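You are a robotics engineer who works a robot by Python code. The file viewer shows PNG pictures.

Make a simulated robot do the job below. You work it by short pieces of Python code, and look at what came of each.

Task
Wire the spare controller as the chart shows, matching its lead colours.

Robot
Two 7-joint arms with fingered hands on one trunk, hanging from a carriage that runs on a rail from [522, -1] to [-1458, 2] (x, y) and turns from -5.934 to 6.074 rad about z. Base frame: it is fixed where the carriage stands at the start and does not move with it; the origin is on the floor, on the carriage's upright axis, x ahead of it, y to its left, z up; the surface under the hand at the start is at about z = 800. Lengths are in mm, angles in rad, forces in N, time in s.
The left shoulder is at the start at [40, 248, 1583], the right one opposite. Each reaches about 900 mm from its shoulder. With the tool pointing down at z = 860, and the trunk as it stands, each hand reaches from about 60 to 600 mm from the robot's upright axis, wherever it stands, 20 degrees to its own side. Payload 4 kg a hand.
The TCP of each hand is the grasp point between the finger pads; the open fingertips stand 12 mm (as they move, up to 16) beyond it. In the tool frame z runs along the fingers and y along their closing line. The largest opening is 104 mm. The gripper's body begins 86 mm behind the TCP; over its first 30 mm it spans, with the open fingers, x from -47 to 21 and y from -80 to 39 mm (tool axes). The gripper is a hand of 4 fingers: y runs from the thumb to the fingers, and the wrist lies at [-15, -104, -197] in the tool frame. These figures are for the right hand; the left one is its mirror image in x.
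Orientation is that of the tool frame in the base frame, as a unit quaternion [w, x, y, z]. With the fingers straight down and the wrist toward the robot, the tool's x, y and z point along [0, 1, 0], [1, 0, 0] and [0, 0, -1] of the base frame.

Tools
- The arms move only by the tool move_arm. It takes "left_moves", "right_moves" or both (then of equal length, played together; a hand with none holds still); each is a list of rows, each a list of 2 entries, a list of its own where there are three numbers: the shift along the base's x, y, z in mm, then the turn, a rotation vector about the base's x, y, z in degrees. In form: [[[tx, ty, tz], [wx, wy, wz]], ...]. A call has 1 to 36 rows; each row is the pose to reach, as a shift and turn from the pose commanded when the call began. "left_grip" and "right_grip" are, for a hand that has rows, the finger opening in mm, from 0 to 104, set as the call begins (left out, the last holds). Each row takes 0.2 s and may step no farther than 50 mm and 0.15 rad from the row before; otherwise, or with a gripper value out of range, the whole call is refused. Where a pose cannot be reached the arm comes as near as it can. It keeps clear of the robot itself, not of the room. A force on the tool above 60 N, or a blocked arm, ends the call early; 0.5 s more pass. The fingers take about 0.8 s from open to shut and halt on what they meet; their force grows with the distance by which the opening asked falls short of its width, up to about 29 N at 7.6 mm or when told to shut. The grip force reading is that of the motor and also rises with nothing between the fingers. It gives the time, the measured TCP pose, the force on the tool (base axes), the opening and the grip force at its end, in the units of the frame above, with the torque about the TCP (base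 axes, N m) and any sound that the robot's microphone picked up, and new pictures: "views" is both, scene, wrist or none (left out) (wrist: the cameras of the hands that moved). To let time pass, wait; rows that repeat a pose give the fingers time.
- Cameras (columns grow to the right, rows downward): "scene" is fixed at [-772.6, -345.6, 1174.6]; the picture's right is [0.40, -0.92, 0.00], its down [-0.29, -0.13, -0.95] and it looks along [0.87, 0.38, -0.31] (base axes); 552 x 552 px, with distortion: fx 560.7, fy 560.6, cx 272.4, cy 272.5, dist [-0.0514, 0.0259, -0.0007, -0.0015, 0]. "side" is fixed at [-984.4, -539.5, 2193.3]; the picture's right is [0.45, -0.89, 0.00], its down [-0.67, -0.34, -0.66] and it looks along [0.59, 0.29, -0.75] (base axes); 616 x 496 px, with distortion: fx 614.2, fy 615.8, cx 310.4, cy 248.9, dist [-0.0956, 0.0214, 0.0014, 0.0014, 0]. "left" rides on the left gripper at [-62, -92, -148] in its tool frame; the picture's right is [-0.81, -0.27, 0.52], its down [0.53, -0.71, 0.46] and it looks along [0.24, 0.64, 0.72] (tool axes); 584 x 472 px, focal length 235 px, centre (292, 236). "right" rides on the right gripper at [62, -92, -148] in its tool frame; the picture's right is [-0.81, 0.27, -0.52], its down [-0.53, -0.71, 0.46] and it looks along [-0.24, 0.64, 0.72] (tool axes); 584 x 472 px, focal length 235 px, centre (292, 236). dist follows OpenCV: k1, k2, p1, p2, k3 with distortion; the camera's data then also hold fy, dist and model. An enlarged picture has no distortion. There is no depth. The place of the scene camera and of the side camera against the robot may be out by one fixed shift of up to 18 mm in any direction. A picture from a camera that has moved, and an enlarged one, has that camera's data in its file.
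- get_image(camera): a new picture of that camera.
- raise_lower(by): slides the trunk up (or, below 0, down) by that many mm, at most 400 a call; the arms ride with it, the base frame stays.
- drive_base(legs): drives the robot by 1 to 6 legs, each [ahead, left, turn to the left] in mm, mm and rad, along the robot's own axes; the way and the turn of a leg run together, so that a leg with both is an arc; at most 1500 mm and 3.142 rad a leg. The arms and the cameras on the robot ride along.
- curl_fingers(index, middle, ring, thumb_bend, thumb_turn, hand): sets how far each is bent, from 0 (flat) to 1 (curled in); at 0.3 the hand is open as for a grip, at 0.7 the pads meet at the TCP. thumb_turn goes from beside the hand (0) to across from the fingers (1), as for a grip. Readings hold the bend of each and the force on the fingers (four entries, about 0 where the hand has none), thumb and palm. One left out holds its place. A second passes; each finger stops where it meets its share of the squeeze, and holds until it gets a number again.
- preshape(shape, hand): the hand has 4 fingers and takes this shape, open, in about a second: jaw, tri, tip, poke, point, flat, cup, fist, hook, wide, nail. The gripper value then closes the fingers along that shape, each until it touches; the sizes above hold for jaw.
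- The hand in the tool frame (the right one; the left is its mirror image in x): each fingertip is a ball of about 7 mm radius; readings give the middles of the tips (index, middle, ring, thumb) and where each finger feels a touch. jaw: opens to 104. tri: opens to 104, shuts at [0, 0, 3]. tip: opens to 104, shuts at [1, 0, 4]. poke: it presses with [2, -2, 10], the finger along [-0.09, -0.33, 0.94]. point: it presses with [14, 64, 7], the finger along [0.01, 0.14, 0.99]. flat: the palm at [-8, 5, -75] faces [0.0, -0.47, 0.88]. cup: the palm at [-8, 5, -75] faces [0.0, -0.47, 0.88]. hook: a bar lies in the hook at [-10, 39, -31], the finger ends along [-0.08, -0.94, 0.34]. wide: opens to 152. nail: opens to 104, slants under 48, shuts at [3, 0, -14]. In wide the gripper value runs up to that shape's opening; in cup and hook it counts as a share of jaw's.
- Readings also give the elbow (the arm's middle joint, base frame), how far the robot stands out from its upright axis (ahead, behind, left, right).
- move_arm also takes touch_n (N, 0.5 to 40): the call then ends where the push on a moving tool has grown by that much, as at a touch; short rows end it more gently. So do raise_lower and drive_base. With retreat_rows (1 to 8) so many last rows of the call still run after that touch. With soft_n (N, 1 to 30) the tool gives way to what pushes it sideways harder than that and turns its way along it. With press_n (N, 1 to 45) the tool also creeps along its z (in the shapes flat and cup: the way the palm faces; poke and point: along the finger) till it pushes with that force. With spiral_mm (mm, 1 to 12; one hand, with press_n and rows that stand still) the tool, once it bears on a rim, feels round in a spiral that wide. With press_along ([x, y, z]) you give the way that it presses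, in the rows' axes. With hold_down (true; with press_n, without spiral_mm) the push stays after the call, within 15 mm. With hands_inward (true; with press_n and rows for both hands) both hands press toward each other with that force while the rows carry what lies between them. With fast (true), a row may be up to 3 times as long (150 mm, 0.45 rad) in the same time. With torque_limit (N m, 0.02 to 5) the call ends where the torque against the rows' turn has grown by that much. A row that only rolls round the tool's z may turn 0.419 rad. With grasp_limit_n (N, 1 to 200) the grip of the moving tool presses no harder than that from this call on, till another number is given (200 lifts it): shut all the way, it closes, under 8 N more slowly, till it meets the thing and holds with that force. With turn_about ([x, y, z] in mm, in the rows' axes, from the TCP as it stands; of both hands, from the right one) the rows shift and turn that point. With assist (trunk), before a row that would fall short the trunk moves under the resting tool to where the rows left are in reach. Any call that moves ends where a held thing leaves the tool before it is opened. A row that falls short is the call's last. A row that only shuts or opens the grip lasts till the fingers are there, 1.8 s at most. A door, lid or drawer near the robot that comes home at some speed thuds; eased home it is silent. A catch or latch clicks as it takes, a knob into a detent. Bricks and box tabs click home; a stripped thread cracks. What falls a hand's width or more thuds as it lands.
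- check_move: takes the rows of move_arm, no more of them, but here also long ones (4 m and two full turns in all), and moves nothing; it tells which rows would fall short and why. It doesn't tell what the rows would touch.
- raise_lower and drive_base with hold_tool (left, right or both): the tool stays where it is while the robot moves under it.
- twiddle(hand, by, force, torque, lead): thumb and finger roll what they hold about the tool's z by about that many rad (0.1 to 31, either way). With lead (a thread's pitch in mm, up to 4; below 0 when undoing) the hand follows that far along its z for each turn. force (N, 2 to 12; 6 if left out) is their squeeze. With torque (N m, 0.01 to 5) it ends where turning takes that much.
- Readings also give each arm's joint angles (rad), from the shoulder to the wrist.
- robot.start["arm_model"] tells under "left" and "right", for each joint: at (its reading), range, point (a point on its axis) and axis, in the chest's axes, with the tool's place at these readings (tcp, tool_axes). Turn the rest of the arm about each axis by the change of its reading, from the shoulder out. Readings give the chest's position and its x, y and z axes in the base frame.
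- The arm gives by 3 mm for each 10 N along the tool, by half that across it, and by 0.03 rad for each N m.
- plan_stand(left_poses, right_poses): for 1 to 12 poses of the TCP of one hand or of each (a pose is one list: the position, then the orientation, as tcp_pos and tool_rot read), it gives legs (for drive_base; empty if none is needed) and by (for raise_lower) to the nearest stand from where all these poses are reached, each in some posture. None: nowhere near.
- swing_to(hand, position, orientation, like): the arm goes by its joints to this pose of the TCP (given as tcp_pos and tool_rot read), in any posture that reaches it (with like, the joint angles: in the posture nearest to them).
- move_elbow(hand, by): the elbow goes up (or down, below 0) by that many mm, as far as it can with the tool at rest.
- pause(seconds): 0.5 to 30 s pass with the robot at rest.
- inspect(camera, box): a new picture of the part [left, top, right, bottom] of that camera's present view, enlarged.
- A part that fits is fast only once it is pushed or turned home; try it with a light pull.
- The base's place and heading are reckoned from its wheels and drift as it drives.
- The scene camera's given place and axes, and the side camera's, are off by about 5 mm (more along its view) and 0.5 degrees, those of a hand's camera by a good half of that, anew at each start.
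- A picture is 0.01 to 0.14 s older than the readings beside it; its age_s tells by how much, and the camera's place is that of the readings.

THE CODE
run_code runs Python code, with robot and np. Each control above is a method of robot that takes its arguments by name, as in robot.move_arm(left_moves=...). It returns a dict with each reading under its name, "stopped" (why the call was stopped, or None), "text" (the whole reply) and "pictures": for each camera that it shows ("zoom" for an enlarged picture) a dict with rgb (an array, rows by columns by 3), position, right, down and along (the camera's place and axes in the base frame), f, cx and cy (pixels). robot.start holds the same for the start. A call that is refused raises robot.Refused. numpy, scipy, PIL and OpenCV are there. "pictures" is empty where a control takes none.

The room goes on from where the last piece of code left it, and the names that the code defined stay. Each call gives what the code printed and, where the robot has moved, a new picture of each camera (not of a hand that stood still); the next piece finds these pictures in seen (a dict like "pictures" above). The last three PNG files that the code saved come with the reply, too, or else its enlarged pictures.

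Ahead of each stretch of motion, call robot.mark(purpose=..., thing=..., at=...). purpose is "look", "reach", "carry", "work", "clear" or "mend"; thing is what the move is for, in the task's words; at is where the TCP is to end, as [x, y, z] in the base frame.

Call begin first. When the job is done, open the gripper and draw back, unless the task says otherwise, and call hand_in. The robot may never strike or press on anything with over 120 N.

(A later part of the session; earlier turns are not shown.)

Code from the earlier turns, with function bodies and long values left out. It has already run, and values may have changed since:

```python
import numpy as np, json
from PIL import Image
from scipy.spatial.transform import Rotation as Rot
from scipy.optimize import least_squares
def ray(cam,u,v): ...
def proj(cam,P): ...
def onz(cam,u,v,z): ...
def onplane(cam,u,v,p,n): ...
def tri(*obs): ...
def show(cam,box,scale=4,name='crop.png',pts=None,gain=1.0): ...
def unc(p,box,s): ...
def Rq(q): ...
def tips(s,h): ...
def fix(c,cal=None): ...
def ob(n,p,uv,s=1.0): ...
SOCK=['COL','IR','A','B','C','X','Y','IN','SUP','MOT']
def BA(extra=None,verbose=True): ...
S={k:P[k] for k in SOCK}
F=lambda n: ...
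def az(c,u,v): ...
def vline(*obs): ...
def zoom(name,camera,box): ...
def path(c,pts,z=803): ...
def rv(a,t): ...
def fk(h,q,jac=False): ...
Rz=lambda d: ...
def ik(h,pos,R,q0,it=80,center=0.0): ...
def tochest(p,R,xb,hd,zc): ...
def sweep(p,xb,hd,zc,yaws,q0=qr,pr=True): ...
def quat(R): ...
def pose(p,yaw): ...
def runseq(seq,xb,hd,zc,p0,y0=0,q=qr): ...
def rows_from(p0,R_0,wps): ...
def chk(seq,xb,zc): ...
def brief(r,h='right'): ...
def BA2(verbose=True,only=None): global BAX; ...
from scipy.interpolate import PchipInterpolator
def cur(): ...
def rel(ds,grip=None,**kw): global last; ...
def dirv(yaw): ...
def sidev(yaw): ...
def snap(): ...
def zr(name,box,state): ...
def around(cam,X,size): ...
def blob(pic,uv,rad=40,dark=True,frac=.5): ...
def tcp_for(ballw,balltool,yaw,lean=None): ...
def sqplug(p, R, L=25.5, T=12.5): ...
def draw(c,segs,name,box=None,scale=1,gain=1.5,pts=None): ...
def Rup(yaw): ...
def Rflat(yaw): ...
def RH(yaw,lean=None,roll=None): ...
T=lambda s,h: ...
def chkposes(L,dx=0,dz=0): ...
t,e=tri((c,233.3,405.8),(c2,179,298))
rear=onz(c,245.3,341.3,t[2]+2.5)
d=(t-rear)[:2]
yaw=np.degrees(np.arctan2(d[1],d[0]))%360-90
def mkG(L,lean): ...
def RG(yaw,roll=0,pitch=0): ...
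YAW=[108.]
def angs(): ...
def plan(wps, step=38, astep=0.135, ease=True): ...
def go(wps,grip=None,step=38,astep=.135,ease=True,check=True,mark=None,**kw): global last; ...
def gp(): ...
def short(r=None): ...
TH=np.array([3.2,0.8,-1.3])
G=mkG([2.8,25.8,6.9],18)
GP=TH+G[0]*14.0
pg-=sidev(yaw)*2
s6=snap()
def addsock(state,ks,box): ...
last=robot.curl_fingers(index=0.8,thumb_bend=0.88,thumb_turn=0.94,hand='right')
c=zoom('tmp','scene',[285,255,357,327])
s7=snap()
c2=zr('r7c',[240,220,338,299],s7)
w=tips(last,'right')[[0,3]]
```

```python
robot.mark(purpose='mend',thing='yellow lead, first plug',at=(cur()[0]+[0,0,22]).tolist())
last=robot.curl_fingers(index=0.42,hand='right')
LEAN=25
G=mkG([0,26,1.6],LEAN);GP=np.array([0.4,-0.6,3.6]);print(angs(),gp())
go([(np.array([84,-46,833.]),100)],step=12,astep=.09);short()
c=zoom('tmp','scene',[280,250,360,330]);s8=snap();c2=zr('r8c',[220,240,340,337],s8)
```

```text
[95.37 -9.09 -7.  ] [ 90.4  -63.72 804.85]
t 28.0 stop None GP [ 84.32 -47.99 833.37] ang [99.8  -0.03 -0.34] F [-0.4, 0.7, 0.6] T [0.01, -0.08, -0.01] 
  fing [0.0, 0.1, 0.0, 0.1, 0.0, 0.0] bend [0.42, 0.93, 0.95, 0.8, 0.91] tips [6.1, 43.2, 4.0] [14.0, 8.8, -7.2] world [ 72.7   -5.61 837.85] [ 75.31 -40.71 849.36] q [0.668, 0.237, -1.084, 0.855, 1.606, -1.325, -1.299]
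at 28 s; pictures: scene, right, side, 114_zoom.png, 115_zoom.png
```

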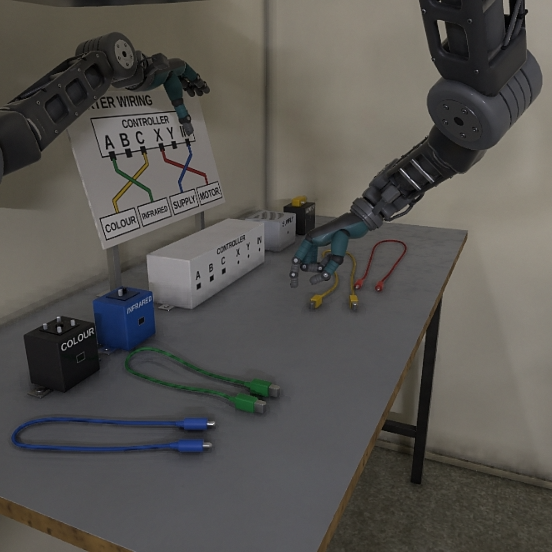

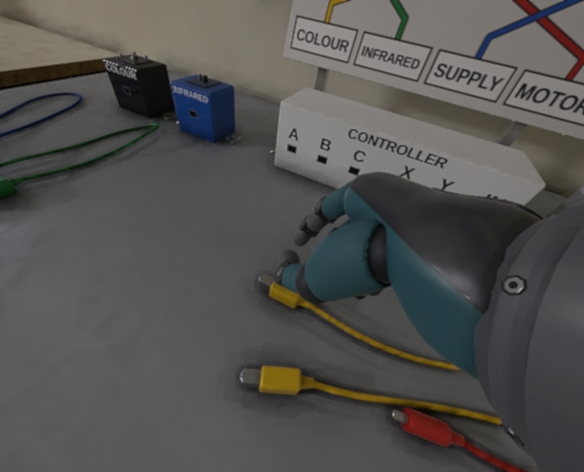

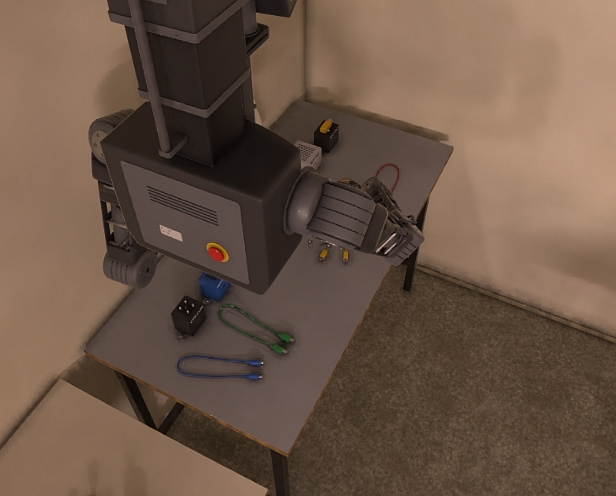

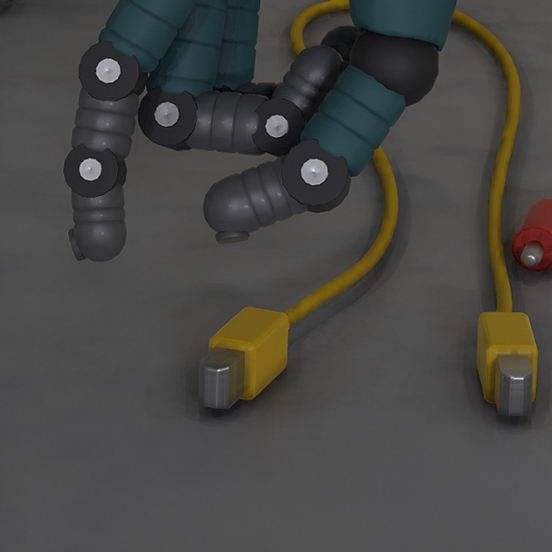

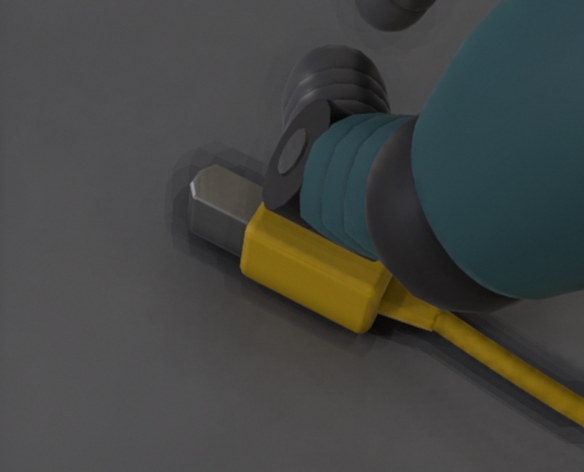

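```python
t,e=tri((c,211,369),(c2,193,189));rear=onz(c,268,311,t[2]+2.5);print(t,e,rear)
a=onz(c2,243,268,801);b=onz(c2,362,332,801);print('bottom edge',a,b,np.degrees(np.arctan2(*(a-b)[1::-1]))%360-90)
d=(t-rear)[:2];yaw=np.degrees(np.arctan2(d[1],d[0]))%360-90;print(yaw,np.linalg.norm(d))
pg=t-dirv(yaw)*(12.3+14.0);pg[2]=810.3;print(pg,gp())
go([(pg+[0,0,15],yaw),(pg,yaw)],grip=27,step=7,astep=.06,mark=('reach','yellow lead, first plug'));short()
w=tips(last,'right')[[0,3]];print((w-t)@sidev(yaw),(w-t)@dirv(yaw))
c=zoom('tmp','scene',[280,255,352,327])
```

```text
[ 54.74 -44.7  813.45] [0.65, 0.65] [ 93.12 -45.43 815.95]
bottom edge [ 67.47 -48.42 801.  ] [ 91.7  -49.43 801.  ] 87.62386416561628
88.9099449055262 38.38917075752787
[ 81.04 -45.2  810.3 ] [ 84.32 -47.99 833.37]
t 29.9 stop None GP [ 81.8  -44.85 810.48] ang [89.04  0.1   0.03] F [-0.5, -0.1, 2.8] T [-0.08, -0.01, 0.03] 
  fing [0.1, 0.0, 0.0, 0.0, 3.2, 0.0] bend [0.59, 0.93, 0.95, 0.6, 1.0] tips [0.4, 20.9, 3.1] [1.2, -21.4, 2.7] world [ 82.93 -23.44 812.09] [ 80.56 -65.65 810.51] q [0.593, 0.267, -1.037, 0.89, 1.6, -1.19, -1.206]
[ 21.79 -20.46] [-27.77 -26.22]
at 30 s; pictures: scene, right, side, 119_zoom.png
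```

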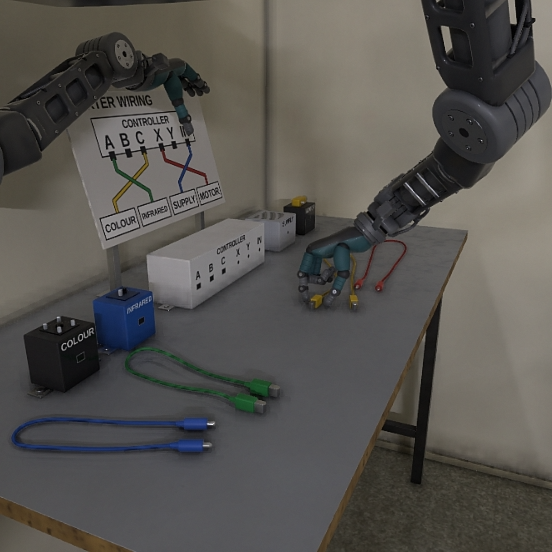

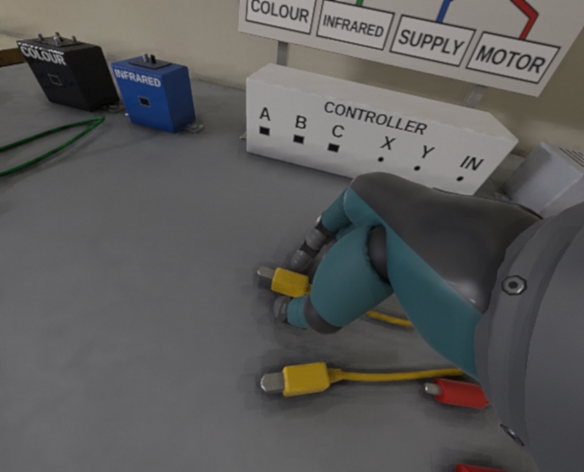

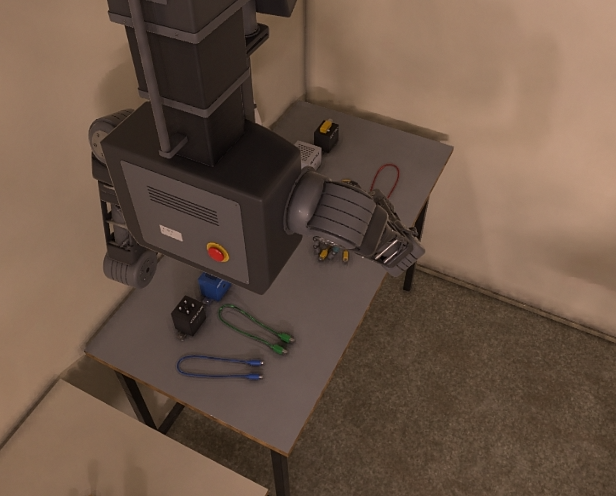

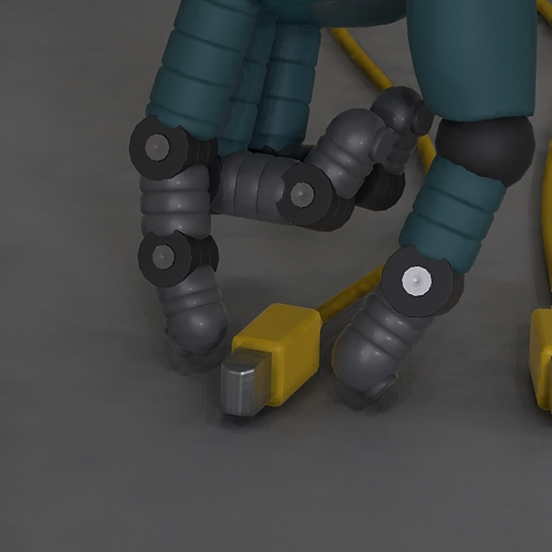

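```python
s9=snap()
c=addsock(s9,['A','B','C'],[250,100,348,179]);c=addsock(s9,['X','Y','IN'],[372,130,470,209]);c=addsock(s9,['COL','IR'],[45,50,155,139])
robot.mark(purpose='reach',thing='yellow lead, first plug',at=cur()[0].tolist())
rel([[0,0,.6],[0,0,.6]],grip=0);short();print(last['right_gripper_force'],last['right_grip_width'])
c=zoom('tmp','scene',[280,255,352,327]);Image.fromarray(c['rgb']).save('a.png')
```

```text
A [ 91.34 187.47] [ 86.1  184.63] 2575
B [294.56 236.72] [289.65 234.4 ] 2653
C [507.1  287.72] [496.96 285.05] 2731
X [ 62.84 177.55] [ 52.85 175.41] 804
Y [280.37 230.28] [269.81 228.28] 803
IN [537.54 292.56] [526.74 290.39] 748
COL [ 63.08 163.16] [ 53.43 157.46] 1474
IR [534.25 277.15] [527.08 273.23] 1582
t 31.8 stop None GP [ 82.3  -46.36 809.38] ang [89.07  0.21  0.03] F [0.1, 0.2, 1.3] T [0.01, -0.04, -0.04] 
  fing [12.0, 0.0, 0.0, 0.1, 12.5, 0.0] bend [0.67, 0.98, 1.0, 0.66, 1.0] tips [1.7, 10.5, 4.0] [1.8, -11.9, 3.4] world [ 81.42 -35.24 810.15] [ 80.64 -57.62 809.56] q [0.592, 0.267, -1.037, 0.888, 1.6, -1.19, -1.208]
13.2 7.3
at 32 s; pictures: scene, right, side, a.png
```

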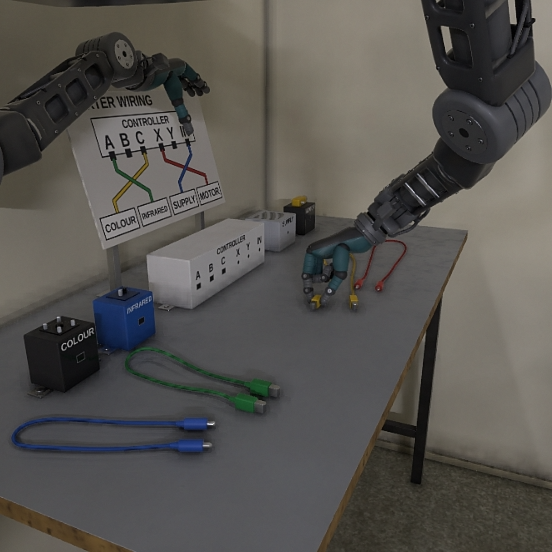

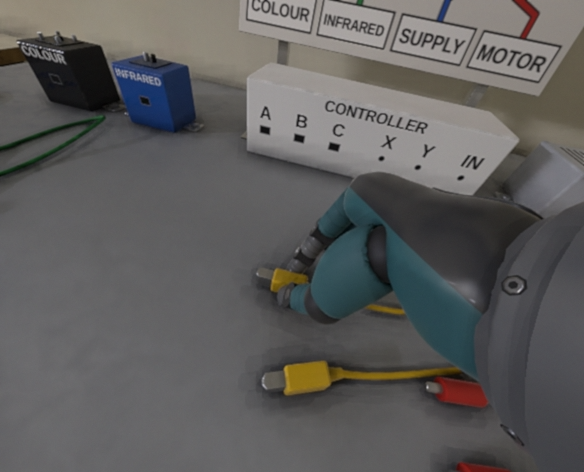

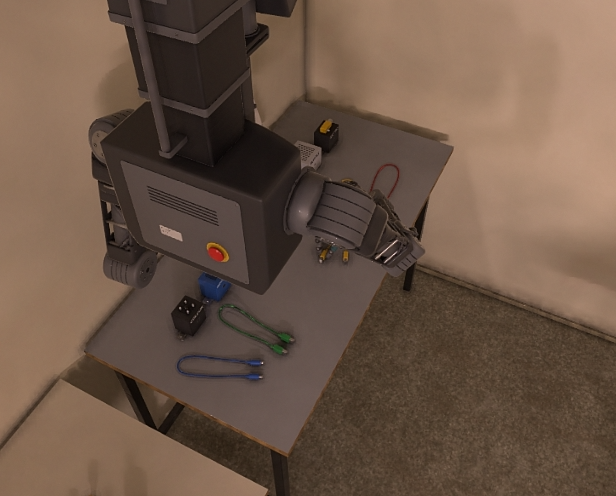

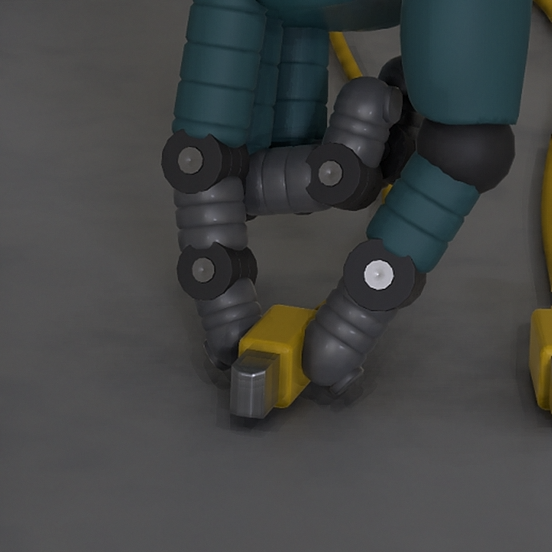

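```python
BA2(only=SOCK)
GP=np.array([1.7,-0.7,3.7]);p0=gp()
go([(p0+[0,0,25],89,0),(np.array([20,-20,890.]),70,20),(np.array([-150,30,895.]),28,60),(np.array([-294,72,850.]),0,88)],mark=('carry','yellow lead to COLOUR'));short()
c=zoom('tmp','scene',[60,290,170,400])
```

```text
cost 38.6 nobs 107
scene [-0.62 -0.41 -0.18] [ -1.68   3.82 -17.44] sd [0.06 0.14 0.08] [2.6  1.18 1.89]
side [-0.01 -0.15 -0.08] [ 0.24  6.24 -8.14] sd [0.12 0.15 0.12] [4.77 3.75 3.5 ]
left [ 0.02  0.19 -0.  ] [ 1.57  0.14 -2.65] sd [0.22 0.23 0.24] [1.89 1.7  2.32]
right [-0.01 -0.34  0.06] [-2.3  -0.06  4.47] sd [0.12 0.11 0.11] [0.51 0.68 0.55]
stand 0 [ 0.33 -0.16 -0.05]
COL [-296.7   144.19  836.27] [0.96 1.25 0.56]
IR [-166.88  144.19  836.28] [0.77 0.96 0.55]
A [ -2.07 144.03 836.29] [0.64 0.68 0.55]
B [ 42.87 143.88 836.32] [0.63 0.63 0.55]
C [ 87.89 143.93 836.33] [0.65 0.59 0.55]
X [148.   143.99 836.28] [0.7  0.57 0.56]
Y [193.06 143.93 836.31] [0.76 0.58 0.56]
IN [245.37 144.05 836.32] [0.85 0.61 0.56]
SUP [402.74 143.62 836.29] [1.14 0.83 0.56]
MOT [552.63 143.55 836.31] [1.46 1.14 0.56]
big ('y1t', 'sc_y', 152, 270, 2) [2.35 0.7 ]
t 36.1 stop None GP [-295.77   73.73  850.26] ang [-0.3  87.87 -0.21] F [0.1, 0.0, -0.5] T [-0.01, 0.02, 0.01] 
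  fing [11.9, 0.0, 0.0, 0.0, 11.9, 0.0] bend [0.67, 1.0, 1.0, 0.66, 1.0] tips [0.7, 9.8, 4.2] [1.9, -12.0, 3.2] world [-295.67   72.73  839.75] [-296.28   74.04  861.56] q [0.061, 0.34, -1.227, 1.606, 1.033, -1.34, 1.407]
at 36 s; pictures: scene, right, side, 129_zoom.png
```

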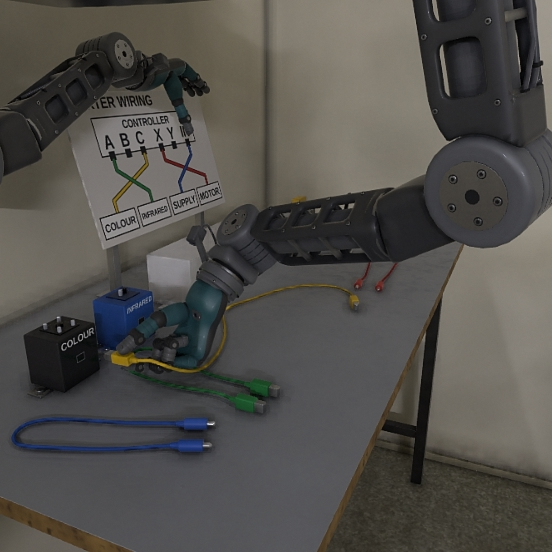

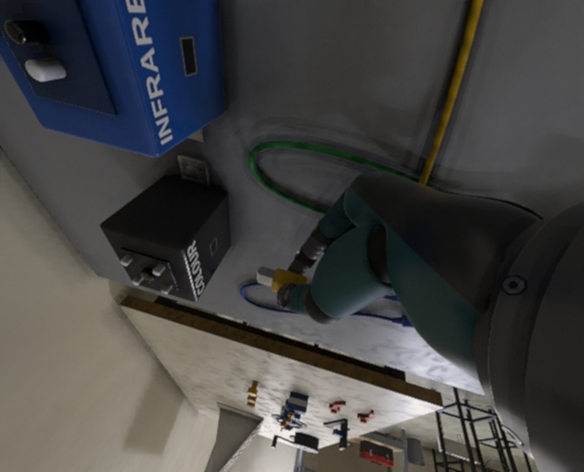

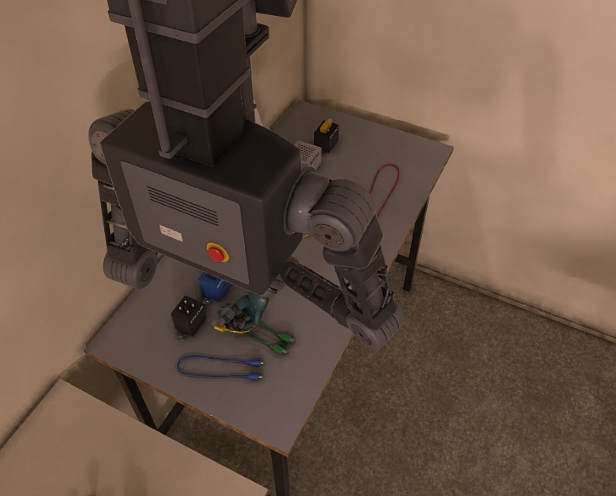

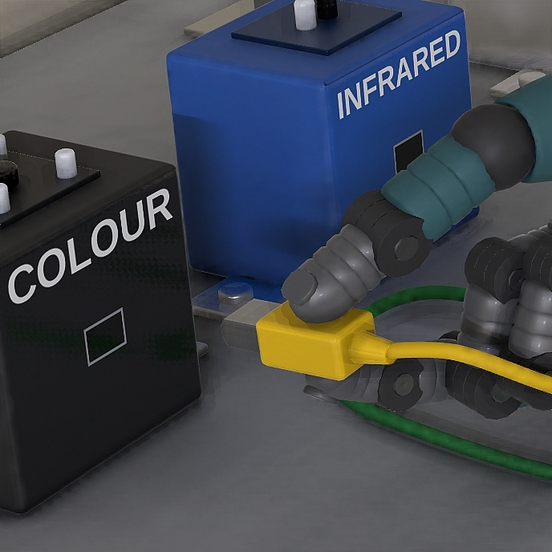

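```python
s10=snap()
cs=zoom('sc_10','scene',[95,325,165,395]);ci=zoom('si_10','side',[195,290,265,346]);ch=zr('r10c',[225,235,323,314],s10)
def plugpose(off=(0,0,0),ang=(0,0,0)):
    # square plug as held: front-face middle and axes, from the grasp frame
    Rg=cur()[1]@G.T@Rot.from_euler('xyz',ang,degrees=True).as_matrix();p=gp()+Rg@(np.array([0,14.5,-2.])+off)
    return p,np.stack([Rg[:,1],Rg[:,2],Rg[:,0]],1)
p,Rp=plugpose()
draw(cs,sqplug(p,Rp),'a.png',[20,150,400,400],2);draw(ci,sqplug(p,Rp),'b.png',[120,220,400,440],3);draw(ch,sqplug(p,Rp),'c.png',[130,130,430,380],3)
```

```text
at 36 s; pictures: a.png, b.png, c.png
```

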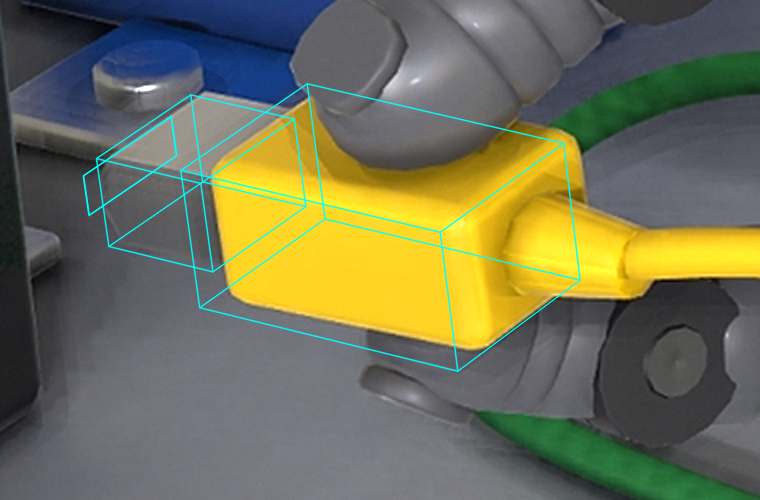

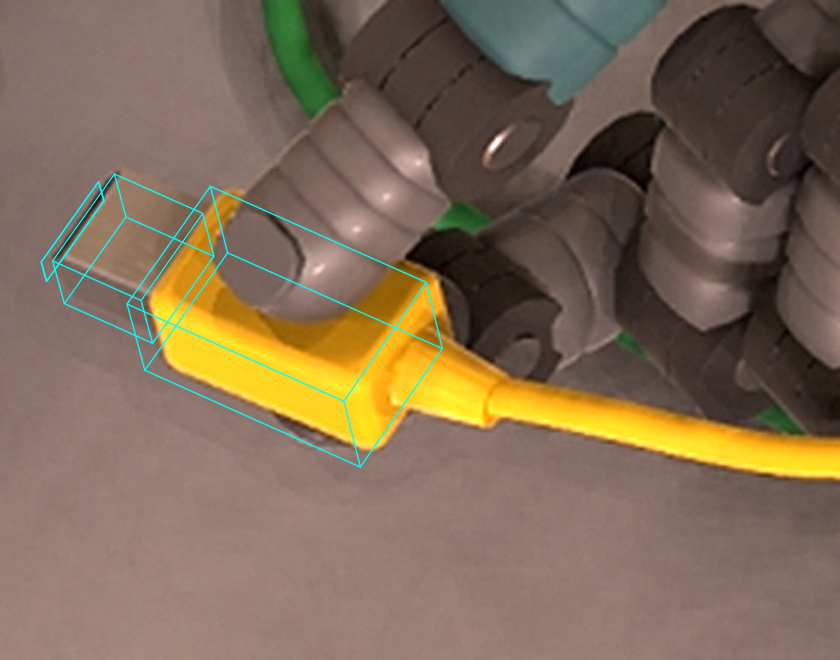

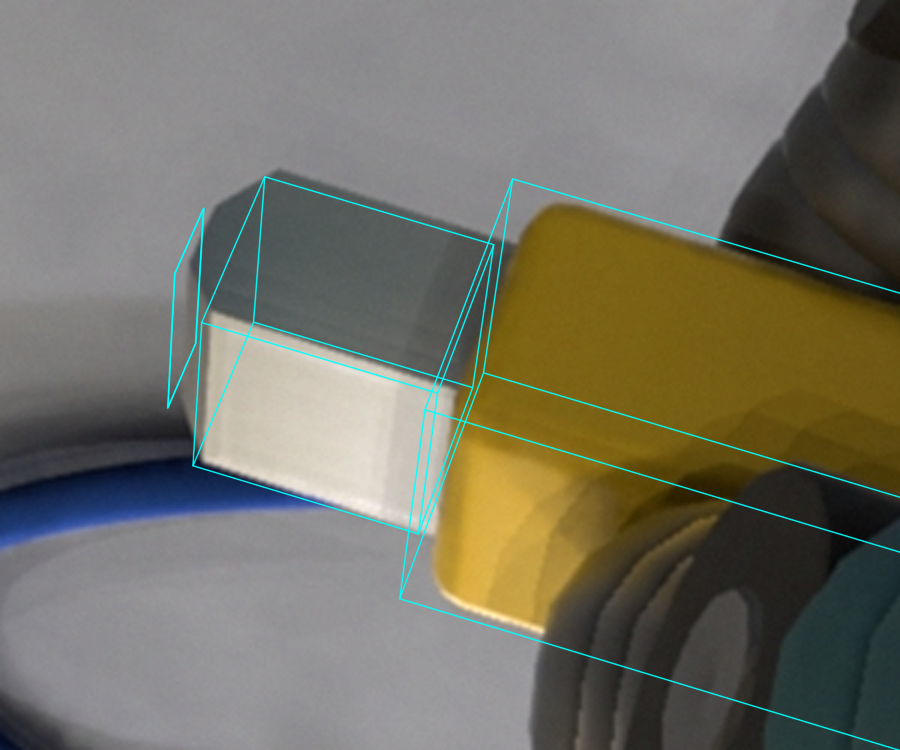

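```python
DIM=dict(w=5.75,t=4.0,sh=10.5,T=12.7,et=1.8,bw=7.75,bt=6.1,L=25.5,r=1.6)
def sdf_ray(c,uv,p,R,D):
    o,d=ray(c,*uv);o=R.T@(o-p);d=R.T@d;t0=-(o-[-D['L']/2,0,0])@d;ts=t0+np.linspace(-25,25,251)
    q=np.abs(o+ts[:,None]*d-[-D['L']/2,0,0])-(np.array([D['L']/2,D['bw'],D['bt']])-D['r'])
    return (np.linalg.norm(np.maximum(q,0),axis=1)+np.minimum(q.max(1),0)).min()-D['r']
def mp(k,D):
    kind,sw,st_=k
    return np.array({'sh':[D['sh'],sw*D['w'],st_*D['t']],'root':[0,sw*D['w'],st_*D['t']],'end':[D['T'],sw*D['w'],st_*D['et']],'sr':[-D['L']-10,0,0]}[kind])
def fitsq(pts,sil,p0,R0_,free=(),camsig=.35,prior=None):
    cams=list({id(c):c for c,*_ in pts+sil}.values());ci_={id(c):i for i,c in enumerate(cams)};nf=len(free)
    def un(x):
        D=dict(DIM);D.update({k:DIM[k]+x[6+i] for i,k in enumerate(free)});return p0+x[:3],R0_@Rot.from_rotvec(x[3:6]).as_matrix(),D,x[6+nf:].reshape(-1,3)
    def res(x):
        p,R,D,dc=un(x);r=[]
        for c,k,uv in pts:
            o,d=ray(c,*uv);X=p+dc[ci_[id(c)]]+R@mp(k,D)-o;r+=list((X-d*(X@d))/.2)
        for c,uv in sil: r.append(sdf_ray(c,uv,p+dc[ci_[id(c)]],R,D)/.15)
        return np.array(r+list(dc.ravel()/camsig)+list(x[6:6+nf]/1.)+list(x[:3]/3)+list(x[3:6]/.1))
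    s=least_squares(res,np.zeros(6+nf+3*len(cams)),diff_step=None);p,R,D,dc=un(s.x);sd=np.sqrt(np.diag(np.linalg.inv(s.jac.T@s.jac)))
    print('cost',round(s.cost,1),'cam shifts',dc.round(2).tolist(),'sd ang',np.degrees(sd[3:6]),{k:round(D[k],2) for k in free})
    return p,R,D
U=lambda box,s:(lambda *p:unc(p,box,s))
ua,ub,uc=U((20,150),2),U((120,220),3),U((130,130),3)
print(Rp)
# wide axis (Rp[:,1]) points to +x, thin axis (Rp[:,2]) points down
pts=[(ch,('sh',1,1),uc(278,171)),(ch,('sh',1,-1),uc(211,311)),(ch,('sh',-1,-1),uc(202,461)),(ch,('root',1,-1),uc(456,391)),(ch,('end',1,1),uc(222,199)),(ch,('end',1,-1),uc(191,263)),
     (cs,('sh',-1,-1),ua(100,160)),(cs,('sh',-1,1),ua(110,243)),(cs,('sh',1,-1),ua(190,94)),(ci,('sh',-1,-1),ub(57,261)),(ci,('sh',1,-1),ub(120,174))]
sil=[(cs,ua(*p)) for p in [(250,305),(350,326),(460,348),(500,340),(216,200),(229,280),(250,139),(290,112),(550,127),(582,170)]]+[(ci,ub(*p)) for p in [(190,373),(270,408),(355,446),(152,320),(180,250),(215,200),(420,265),(443,300),(392,432)]]+[(ch,uc(*p)) for p in [(590,207),(700,243),(880,303),(480,611),(530,627),(435,560),(520,242)]]
p,Rp,D=fitsq(pts,sil,p,Rp,free=('w','t','sh','T','et','bw','bt','L','r'));DIM.update(D)
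print(p,Rp)
Rg=cur()[1]@G.T;print('front face in grasp frame',Rg.T@(p-gp()),'angles',Rot.from_matrix(Rg.T@np.stack([Rp[:,2],Rp[:,0],Rp[:,1]],1)).as_euler('xyz',degrees=True))
```

```text
[[ 0.01  1.    0.04]
 [ 1.   -0.01 -0.  ]
 [-0.    0.04 -1.  ]]
cost 21.5 cam shifts [[-0.07, -0.02, -0.07], [-0.03, -0.07, -0.0], [0.11, 0.07, 0.07]] sd ang [0.66 0.23 0.25] {'w': np.float64(5.83), 't': np.float64(3.81), 'sh': np.float64(11.34), 'T': np.float64(12.84), 'et': np.float64(1.79), 'bw': np.float64(7.94), 'bt': np.float64(6.63), 'L': np.float64(26.18), 'r': np.float64(2.4)}
[-297.12   87.09  850.41] [[-0.02  1.    0.04]
 [ 1.    0.02 -0.03]
 [-0.03  0.03 -1.  ]]
front face in grasp frame [-0.25 13.35 -1.41] angles [-1.29  0.11 -1.65]
at 36 s; pictures: none, as the robot has not moved
```

```python
c1=zoom('sc_10b','scene',[125,300,235,410]);c2=zoom('si_10b','side',[205,280,305,361])
show(c1,[0,120,552,420],2,'a.png',gain=1.7);show(c2,[40,120,440,400],2,'b.png',gain=1.7)
c3=zoom('tmp','scene',[200,230,420,450]);Image.fromarray(c3['rgb']).save('c.png')
```

```text
at 36 s; pictures: a.png, b.png, c.png
```

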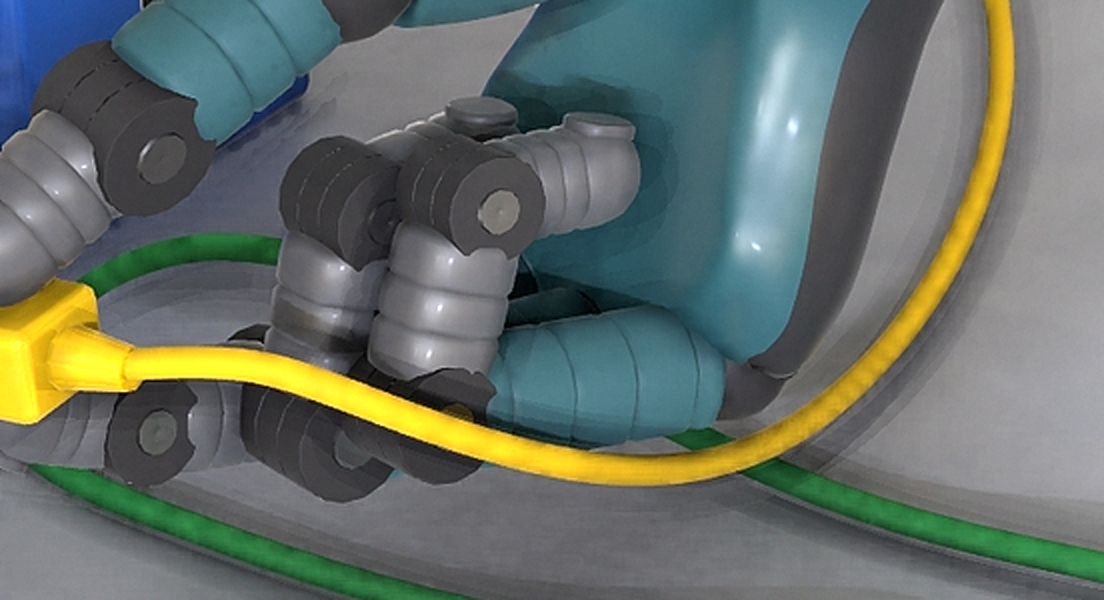

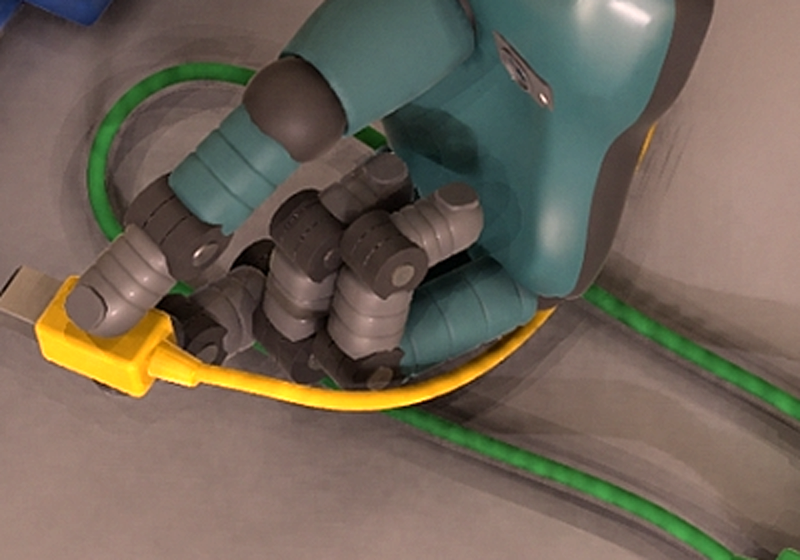

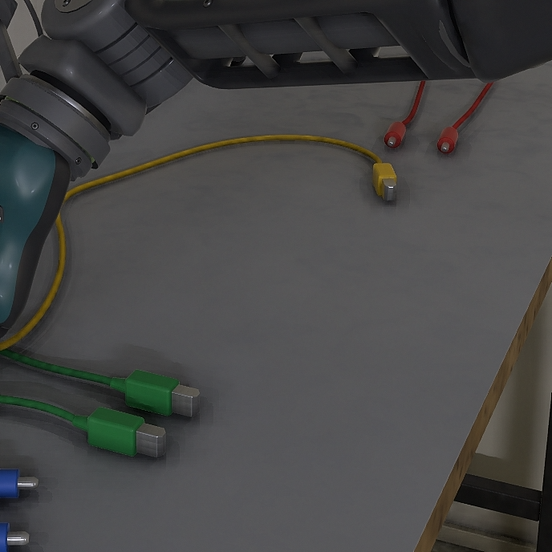

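```python
ua,ub=U((0,120),2),U((40,120),2);p0,R_0=cur()
for n,a,b in [('ringPIP',(457,414),(380,376)),('midPIP',(347,449),(314,364)),('ringDIP',(497,210),(402,275)),('idxDIP',(155,434),(204,342)),('thIP',(161,158),(201,252)),('ringMCP',(750,388),(548,298))]:
    X,e=tri((c1,*ua(*a)),(c2,*ub(*b)));print(n,X,e,'tool',R_0.T@(X-p0),'rel plug',X-p)
print([onz(c1,*ua(*q),802.3) for q in [(30,465),(250,555),(90,285),(250,245),(700,440),(1000,545)]])
print([onz(c2,*ub(*q),802.3) for q in [(100,170),(125,250),(175,293),(260,350),(400,410),(200,70),(370,135),(600,297)]])
```

```text
ringPIP [-273.4    20.69  840.67] [0.36, 0.36] tool [-36.86  12.5  -38.08] rel plug [ 23.72 -66.4   -9.73]
midPIP [-271.9    39.08  830.87] [0.42, 0.42] tool [-19.71  21.85 -30.65] rel plug [ 25.21 -48.01 -19.54]
ringDIP [-261.79   20.42  863.74] [0.08, 0.08] tool [-31.86  -9.38 -50.86] rel plug [ 35.33 -66.67  13.34]
idxDIP [-277.76   63.92  830.4 ] [0.04, 0.04] tool [  0.26  21.03 -14.76] rel plug [ 19.36 -23.17 -20.01]
thIP [-279.91   58.01  871.42] [0.28, 0.28] tool [ -5.49 -19.82 -19.31] rel plug [ 17.21 -29.08  21.01]
ringMCP [-233.08    3.31  828.56] [0.48, 0.48] tool [-35.53  28.82 -80.58] rel plug [ 64.04 -83.78 -21.85]
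[array([-250.45,  107.88,  802.3 ]), array([-258.27,   65.79,  802.3 ]), array([-203.28,  133.91,  802.3 ]), array([-182.99,  120.37,  802.3 ]), array([-206.7 ,   28.01,  802.3 ]), array([-215.02,  -23.7 ,  802.3 ])]
[array([-234.08,  121.8 ,  802.3 ]), array([-250.01,  105.14,  802.3 ]), array([-254.81,   89.04,  802.3 ]), array([-259.24,   64.23,  802.3 ]), array([-258.87,   28.5 ,  802.3 ]), array([-200.36,  116.31,  802.3 ]), array([-198.49,   72.4 ,  802.3 ]), array([-213.28,    4.07,  802.3 ])]
at 36 s; pictures: none, as the robot has not moved
```

```python
def setnose(p,Rp,T):
    global GP,PR
    p0,R_0=cur();GP=R_0.T@(p+Rp[:,0]*T-p0);PR=R_0.T@Rp
def pred(T=None):
    T=T or DIM['T'];R=cur()[1]@PR;return gp()-R[:,0]*T,R
def sqplug(p,R):
    D=DIM;segs=[]
    def ring(a,w,t): return [np.array([a,sw*w,st_*t]) for sw,st_ in((1,1),(1,-1),(-1,-1),(-1,1))]
    def loft(A_,B_):
        for i in range(4): segs.extend([(A_[i],A_[(i+1)%4]),(B_[i],B_[(i+1)%4]),(A_[i],B_[i])])
    loft(ring(0,D['w'],D['t']),ring(D['sh'],D['w'],D['t']));loft(ring(D['sh'],D['w'],D['t']),ring(D['T'],D['w'],D['et']))
    return [(p+R@a,p+R@b) for a,b in segs]
def sockseg(k,w=6.4,h=4.35):
    C=[S[k]+[a*w,0,b*h] for a,b in((1,1),(1,-1),(-1,-1),(-1,1))];return [(C[i],C[(i+1)%4]) for i in range(4)]
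def masksil(c,col):
    im=c['rgb'].astype(float);r,g,b=im[...,0],im[...,1],im[...,2]
    s={'y':(g-b)/(g+b+10),'g':(g-r)/(g+r+10),'b':(b-r)/(b+r+10),'r':(r-g)/(r+g+10)}[col];return s
setnose(p,Rp,DIM['T']);print(GP,gp())
tg=S['COL']+[0,-4.5,0]
go([(tg+[0,-14,3],-1.4,88.2,-.2),(tg,-1.4,88.2,-.2)],step=14,mark=('carry','yellow lead to COLOUR'));short()
s11=snap();cs=zoom('sc_11','scene',[60,330,130,400]);ci=zoom('si_11','side',[175,295,235,343]);ch=zr('r11c',[215,235,313,314],s11)
p,Rp=pred();sg=sqplug(p,Rp)+sockseg('COL')
draw(cs,sg,'a.png',[80,130,460,380],2,2);draw(ci,sg,'b.png',[140,150,460,400],3,1.8);draw(ch,sg,'c.png',[130,110,470,390],3,1.8)
```

```text
[24.72 -1.35 16.27] [-297.33   99.92  849.98]
t 37.6 stop None GP [-296.47  137.88  836.05] ang [-1.18 88.06 -0.3 ] F [-0.6, -0.2, -0.8] T [0.01, -0.01, -0.01] 
  fing [12.0, 0.0, 0.1, 0.0, 12.0, 0.1] bend [0.67, 1.0, 1.0, 0.66, 1.0] tips [0.7, 9.8, 4.2] [1.9, -12.0, 3.2] world [-295.27  110.65  825.86] [-295.79  112.01  847.66] q [0.072, 0.227, -1.239, 1.477, 1.009, -1.311, 1.408]
at 38 s; pictures: scene, right, side, a.png, b.png, c.png
```

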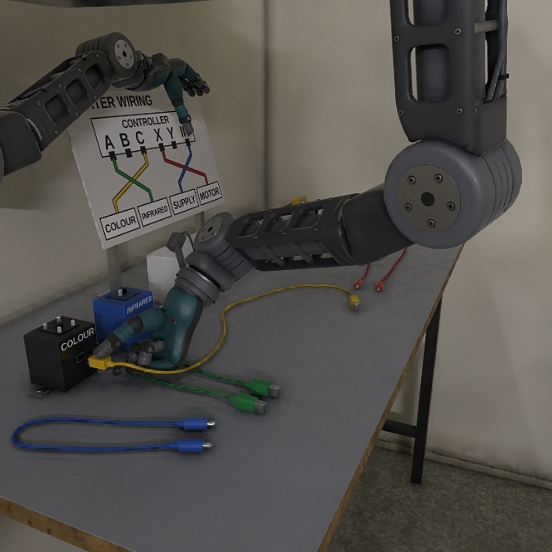

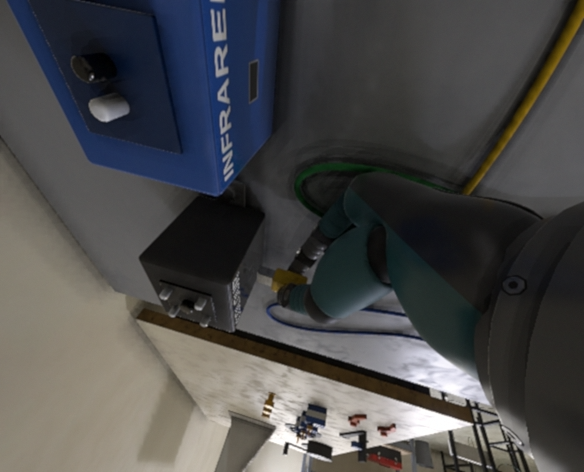

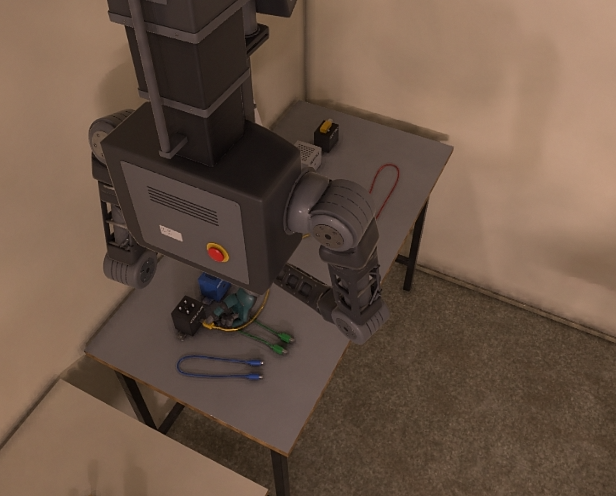

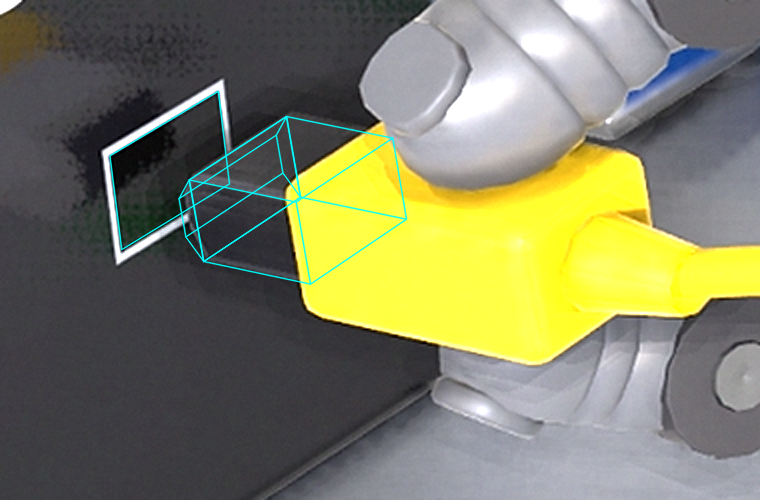

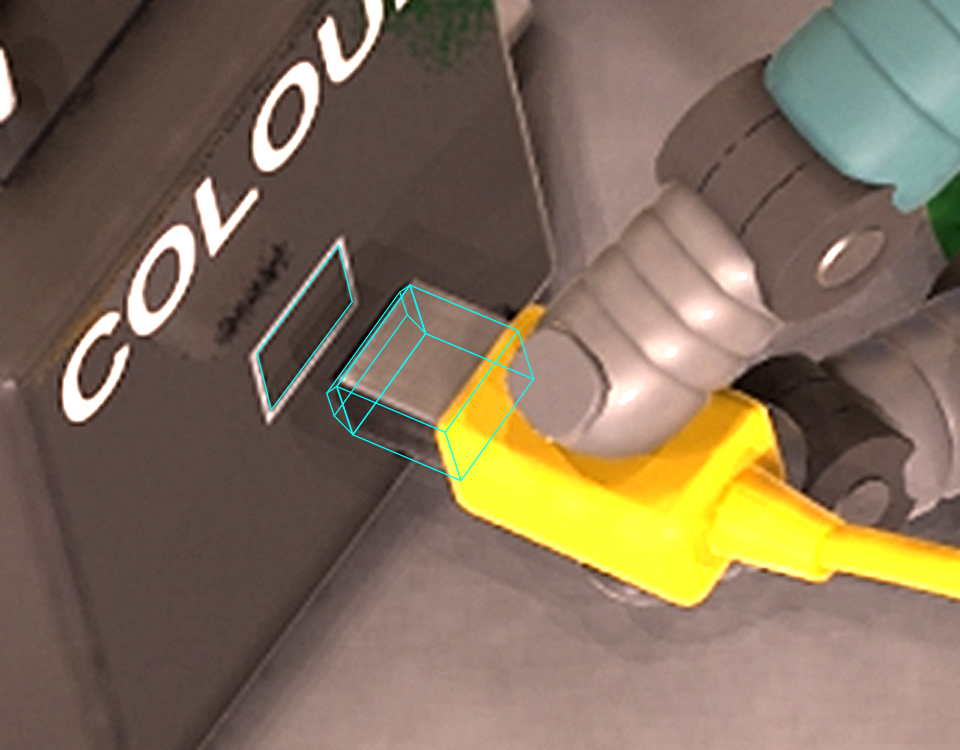

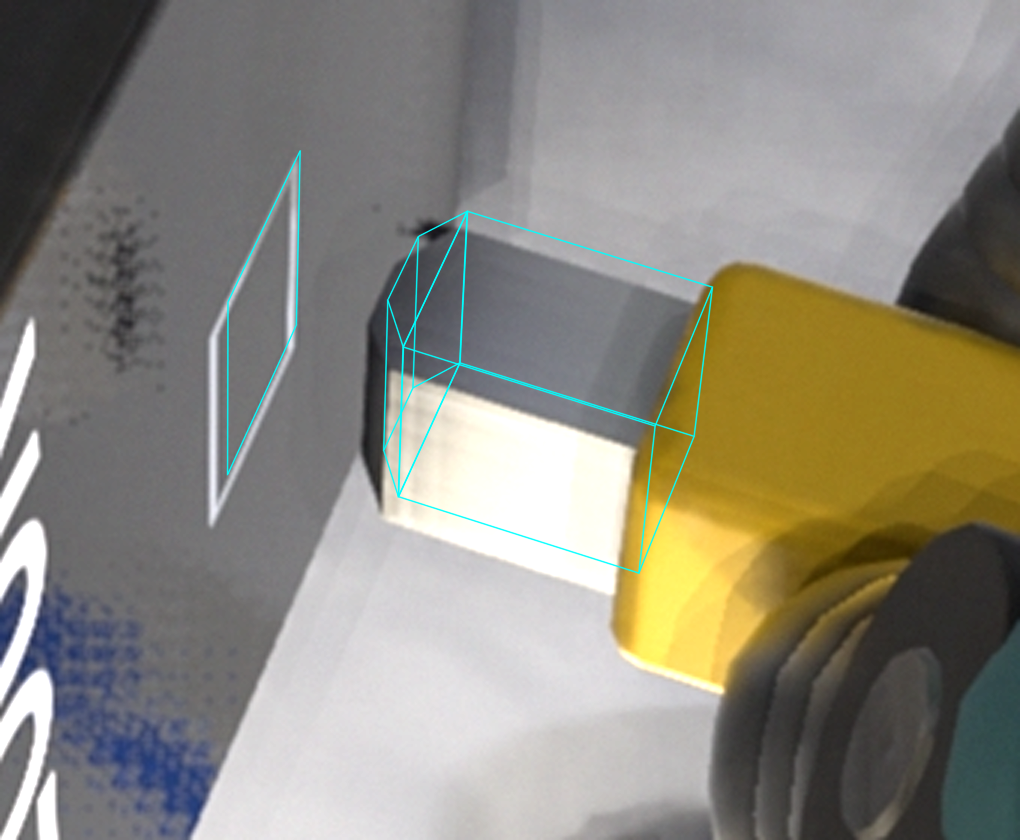

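```python
robot.mark(purpose='work',thing='plug the yellow lead into COLOUR',at=(cur()[0]+[0,20,0]).tolist())
rel([[-.1,y,0] for y in (3,5.5,7.5,9.5,11.5,13.5,15.5,17.5,19.5,21)],touch_n=9);short()
cs=zoom('tmp','scene',[60,330,130,400]);ch=zr('tmp2',[215,235,313,314],s11)
```

```text
t 40.2 stop stopped in row 10 (right hand): the force on the tool changed by as much as was asked; the commanded pose now lies on the row's line, as far along as the tool got GP [-296.06  151.67  835.35] ang [-1.02 87.85 -0.64] F [0.8, -4.2, -0.7] T [-0.08, 0.0, 0.01] 
  fing [27.8, 0.1, 0.0, 0.0, 27.1, 0.0] bend [0.66, 1.0, 1.0, 0.67, 1.0] tips [1.1, 10.7, 2.9] [-1.3, -10.1, 1.6] world [-293.32  124.14  824.57] [-295.13  122.22  845.38] q [0.079, 0.183, -1.244, 1.435, 0.998, -1.311, 1.415] stopped in row 10 (right hand): the force on the tool changed by as much as was asked; the commanded pose now lies on the row's line, as far along as the tool got
at 40 s; pictures: scene, right, side, 144_zoom.png, 145_zoom.png
```

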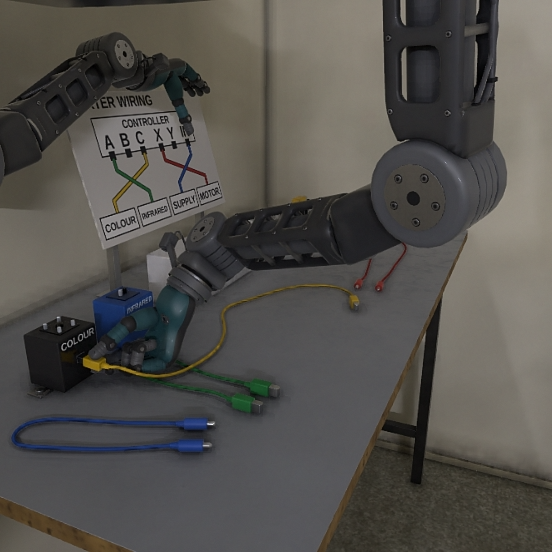

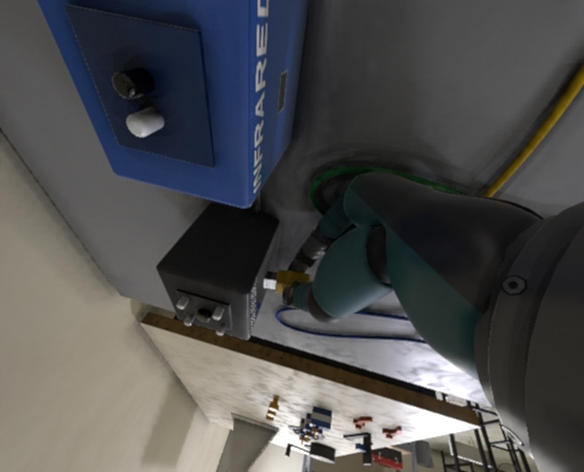

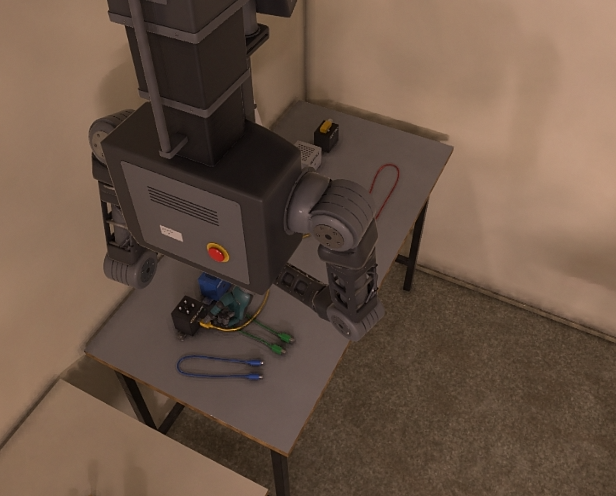

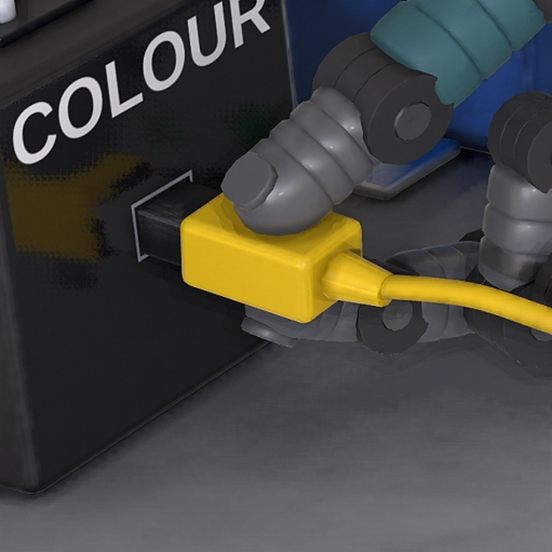

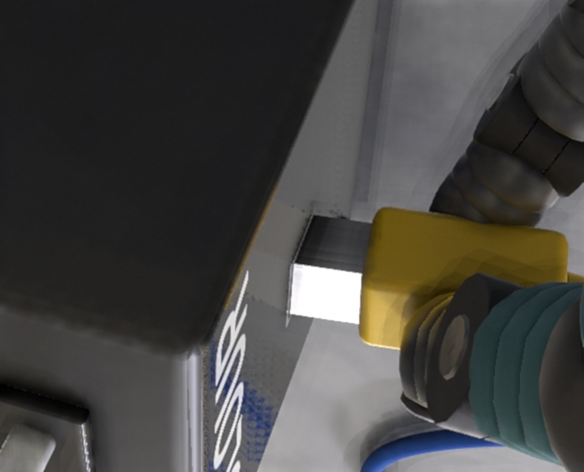

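```python
s12=snap();cs=zoom('sc_12','scene',[60,330,130,400]);ci=zoom('si_12','side',[175,295,235,343]);ch=zr('r12c',[225,235,323,314],s12)
draw(cs,sockseg('COL'),'a.png',[80,130,460,380],2,1.5);draw(ci,sockseg('COL'),'b.png',[140,150,460,400],3,1.3);draw(ch,sockseg('COL'),'c.png',[200,150,540,400],3,1.5)
```

```text
at 40 s; pictures: a.png, b.png, c.png
```

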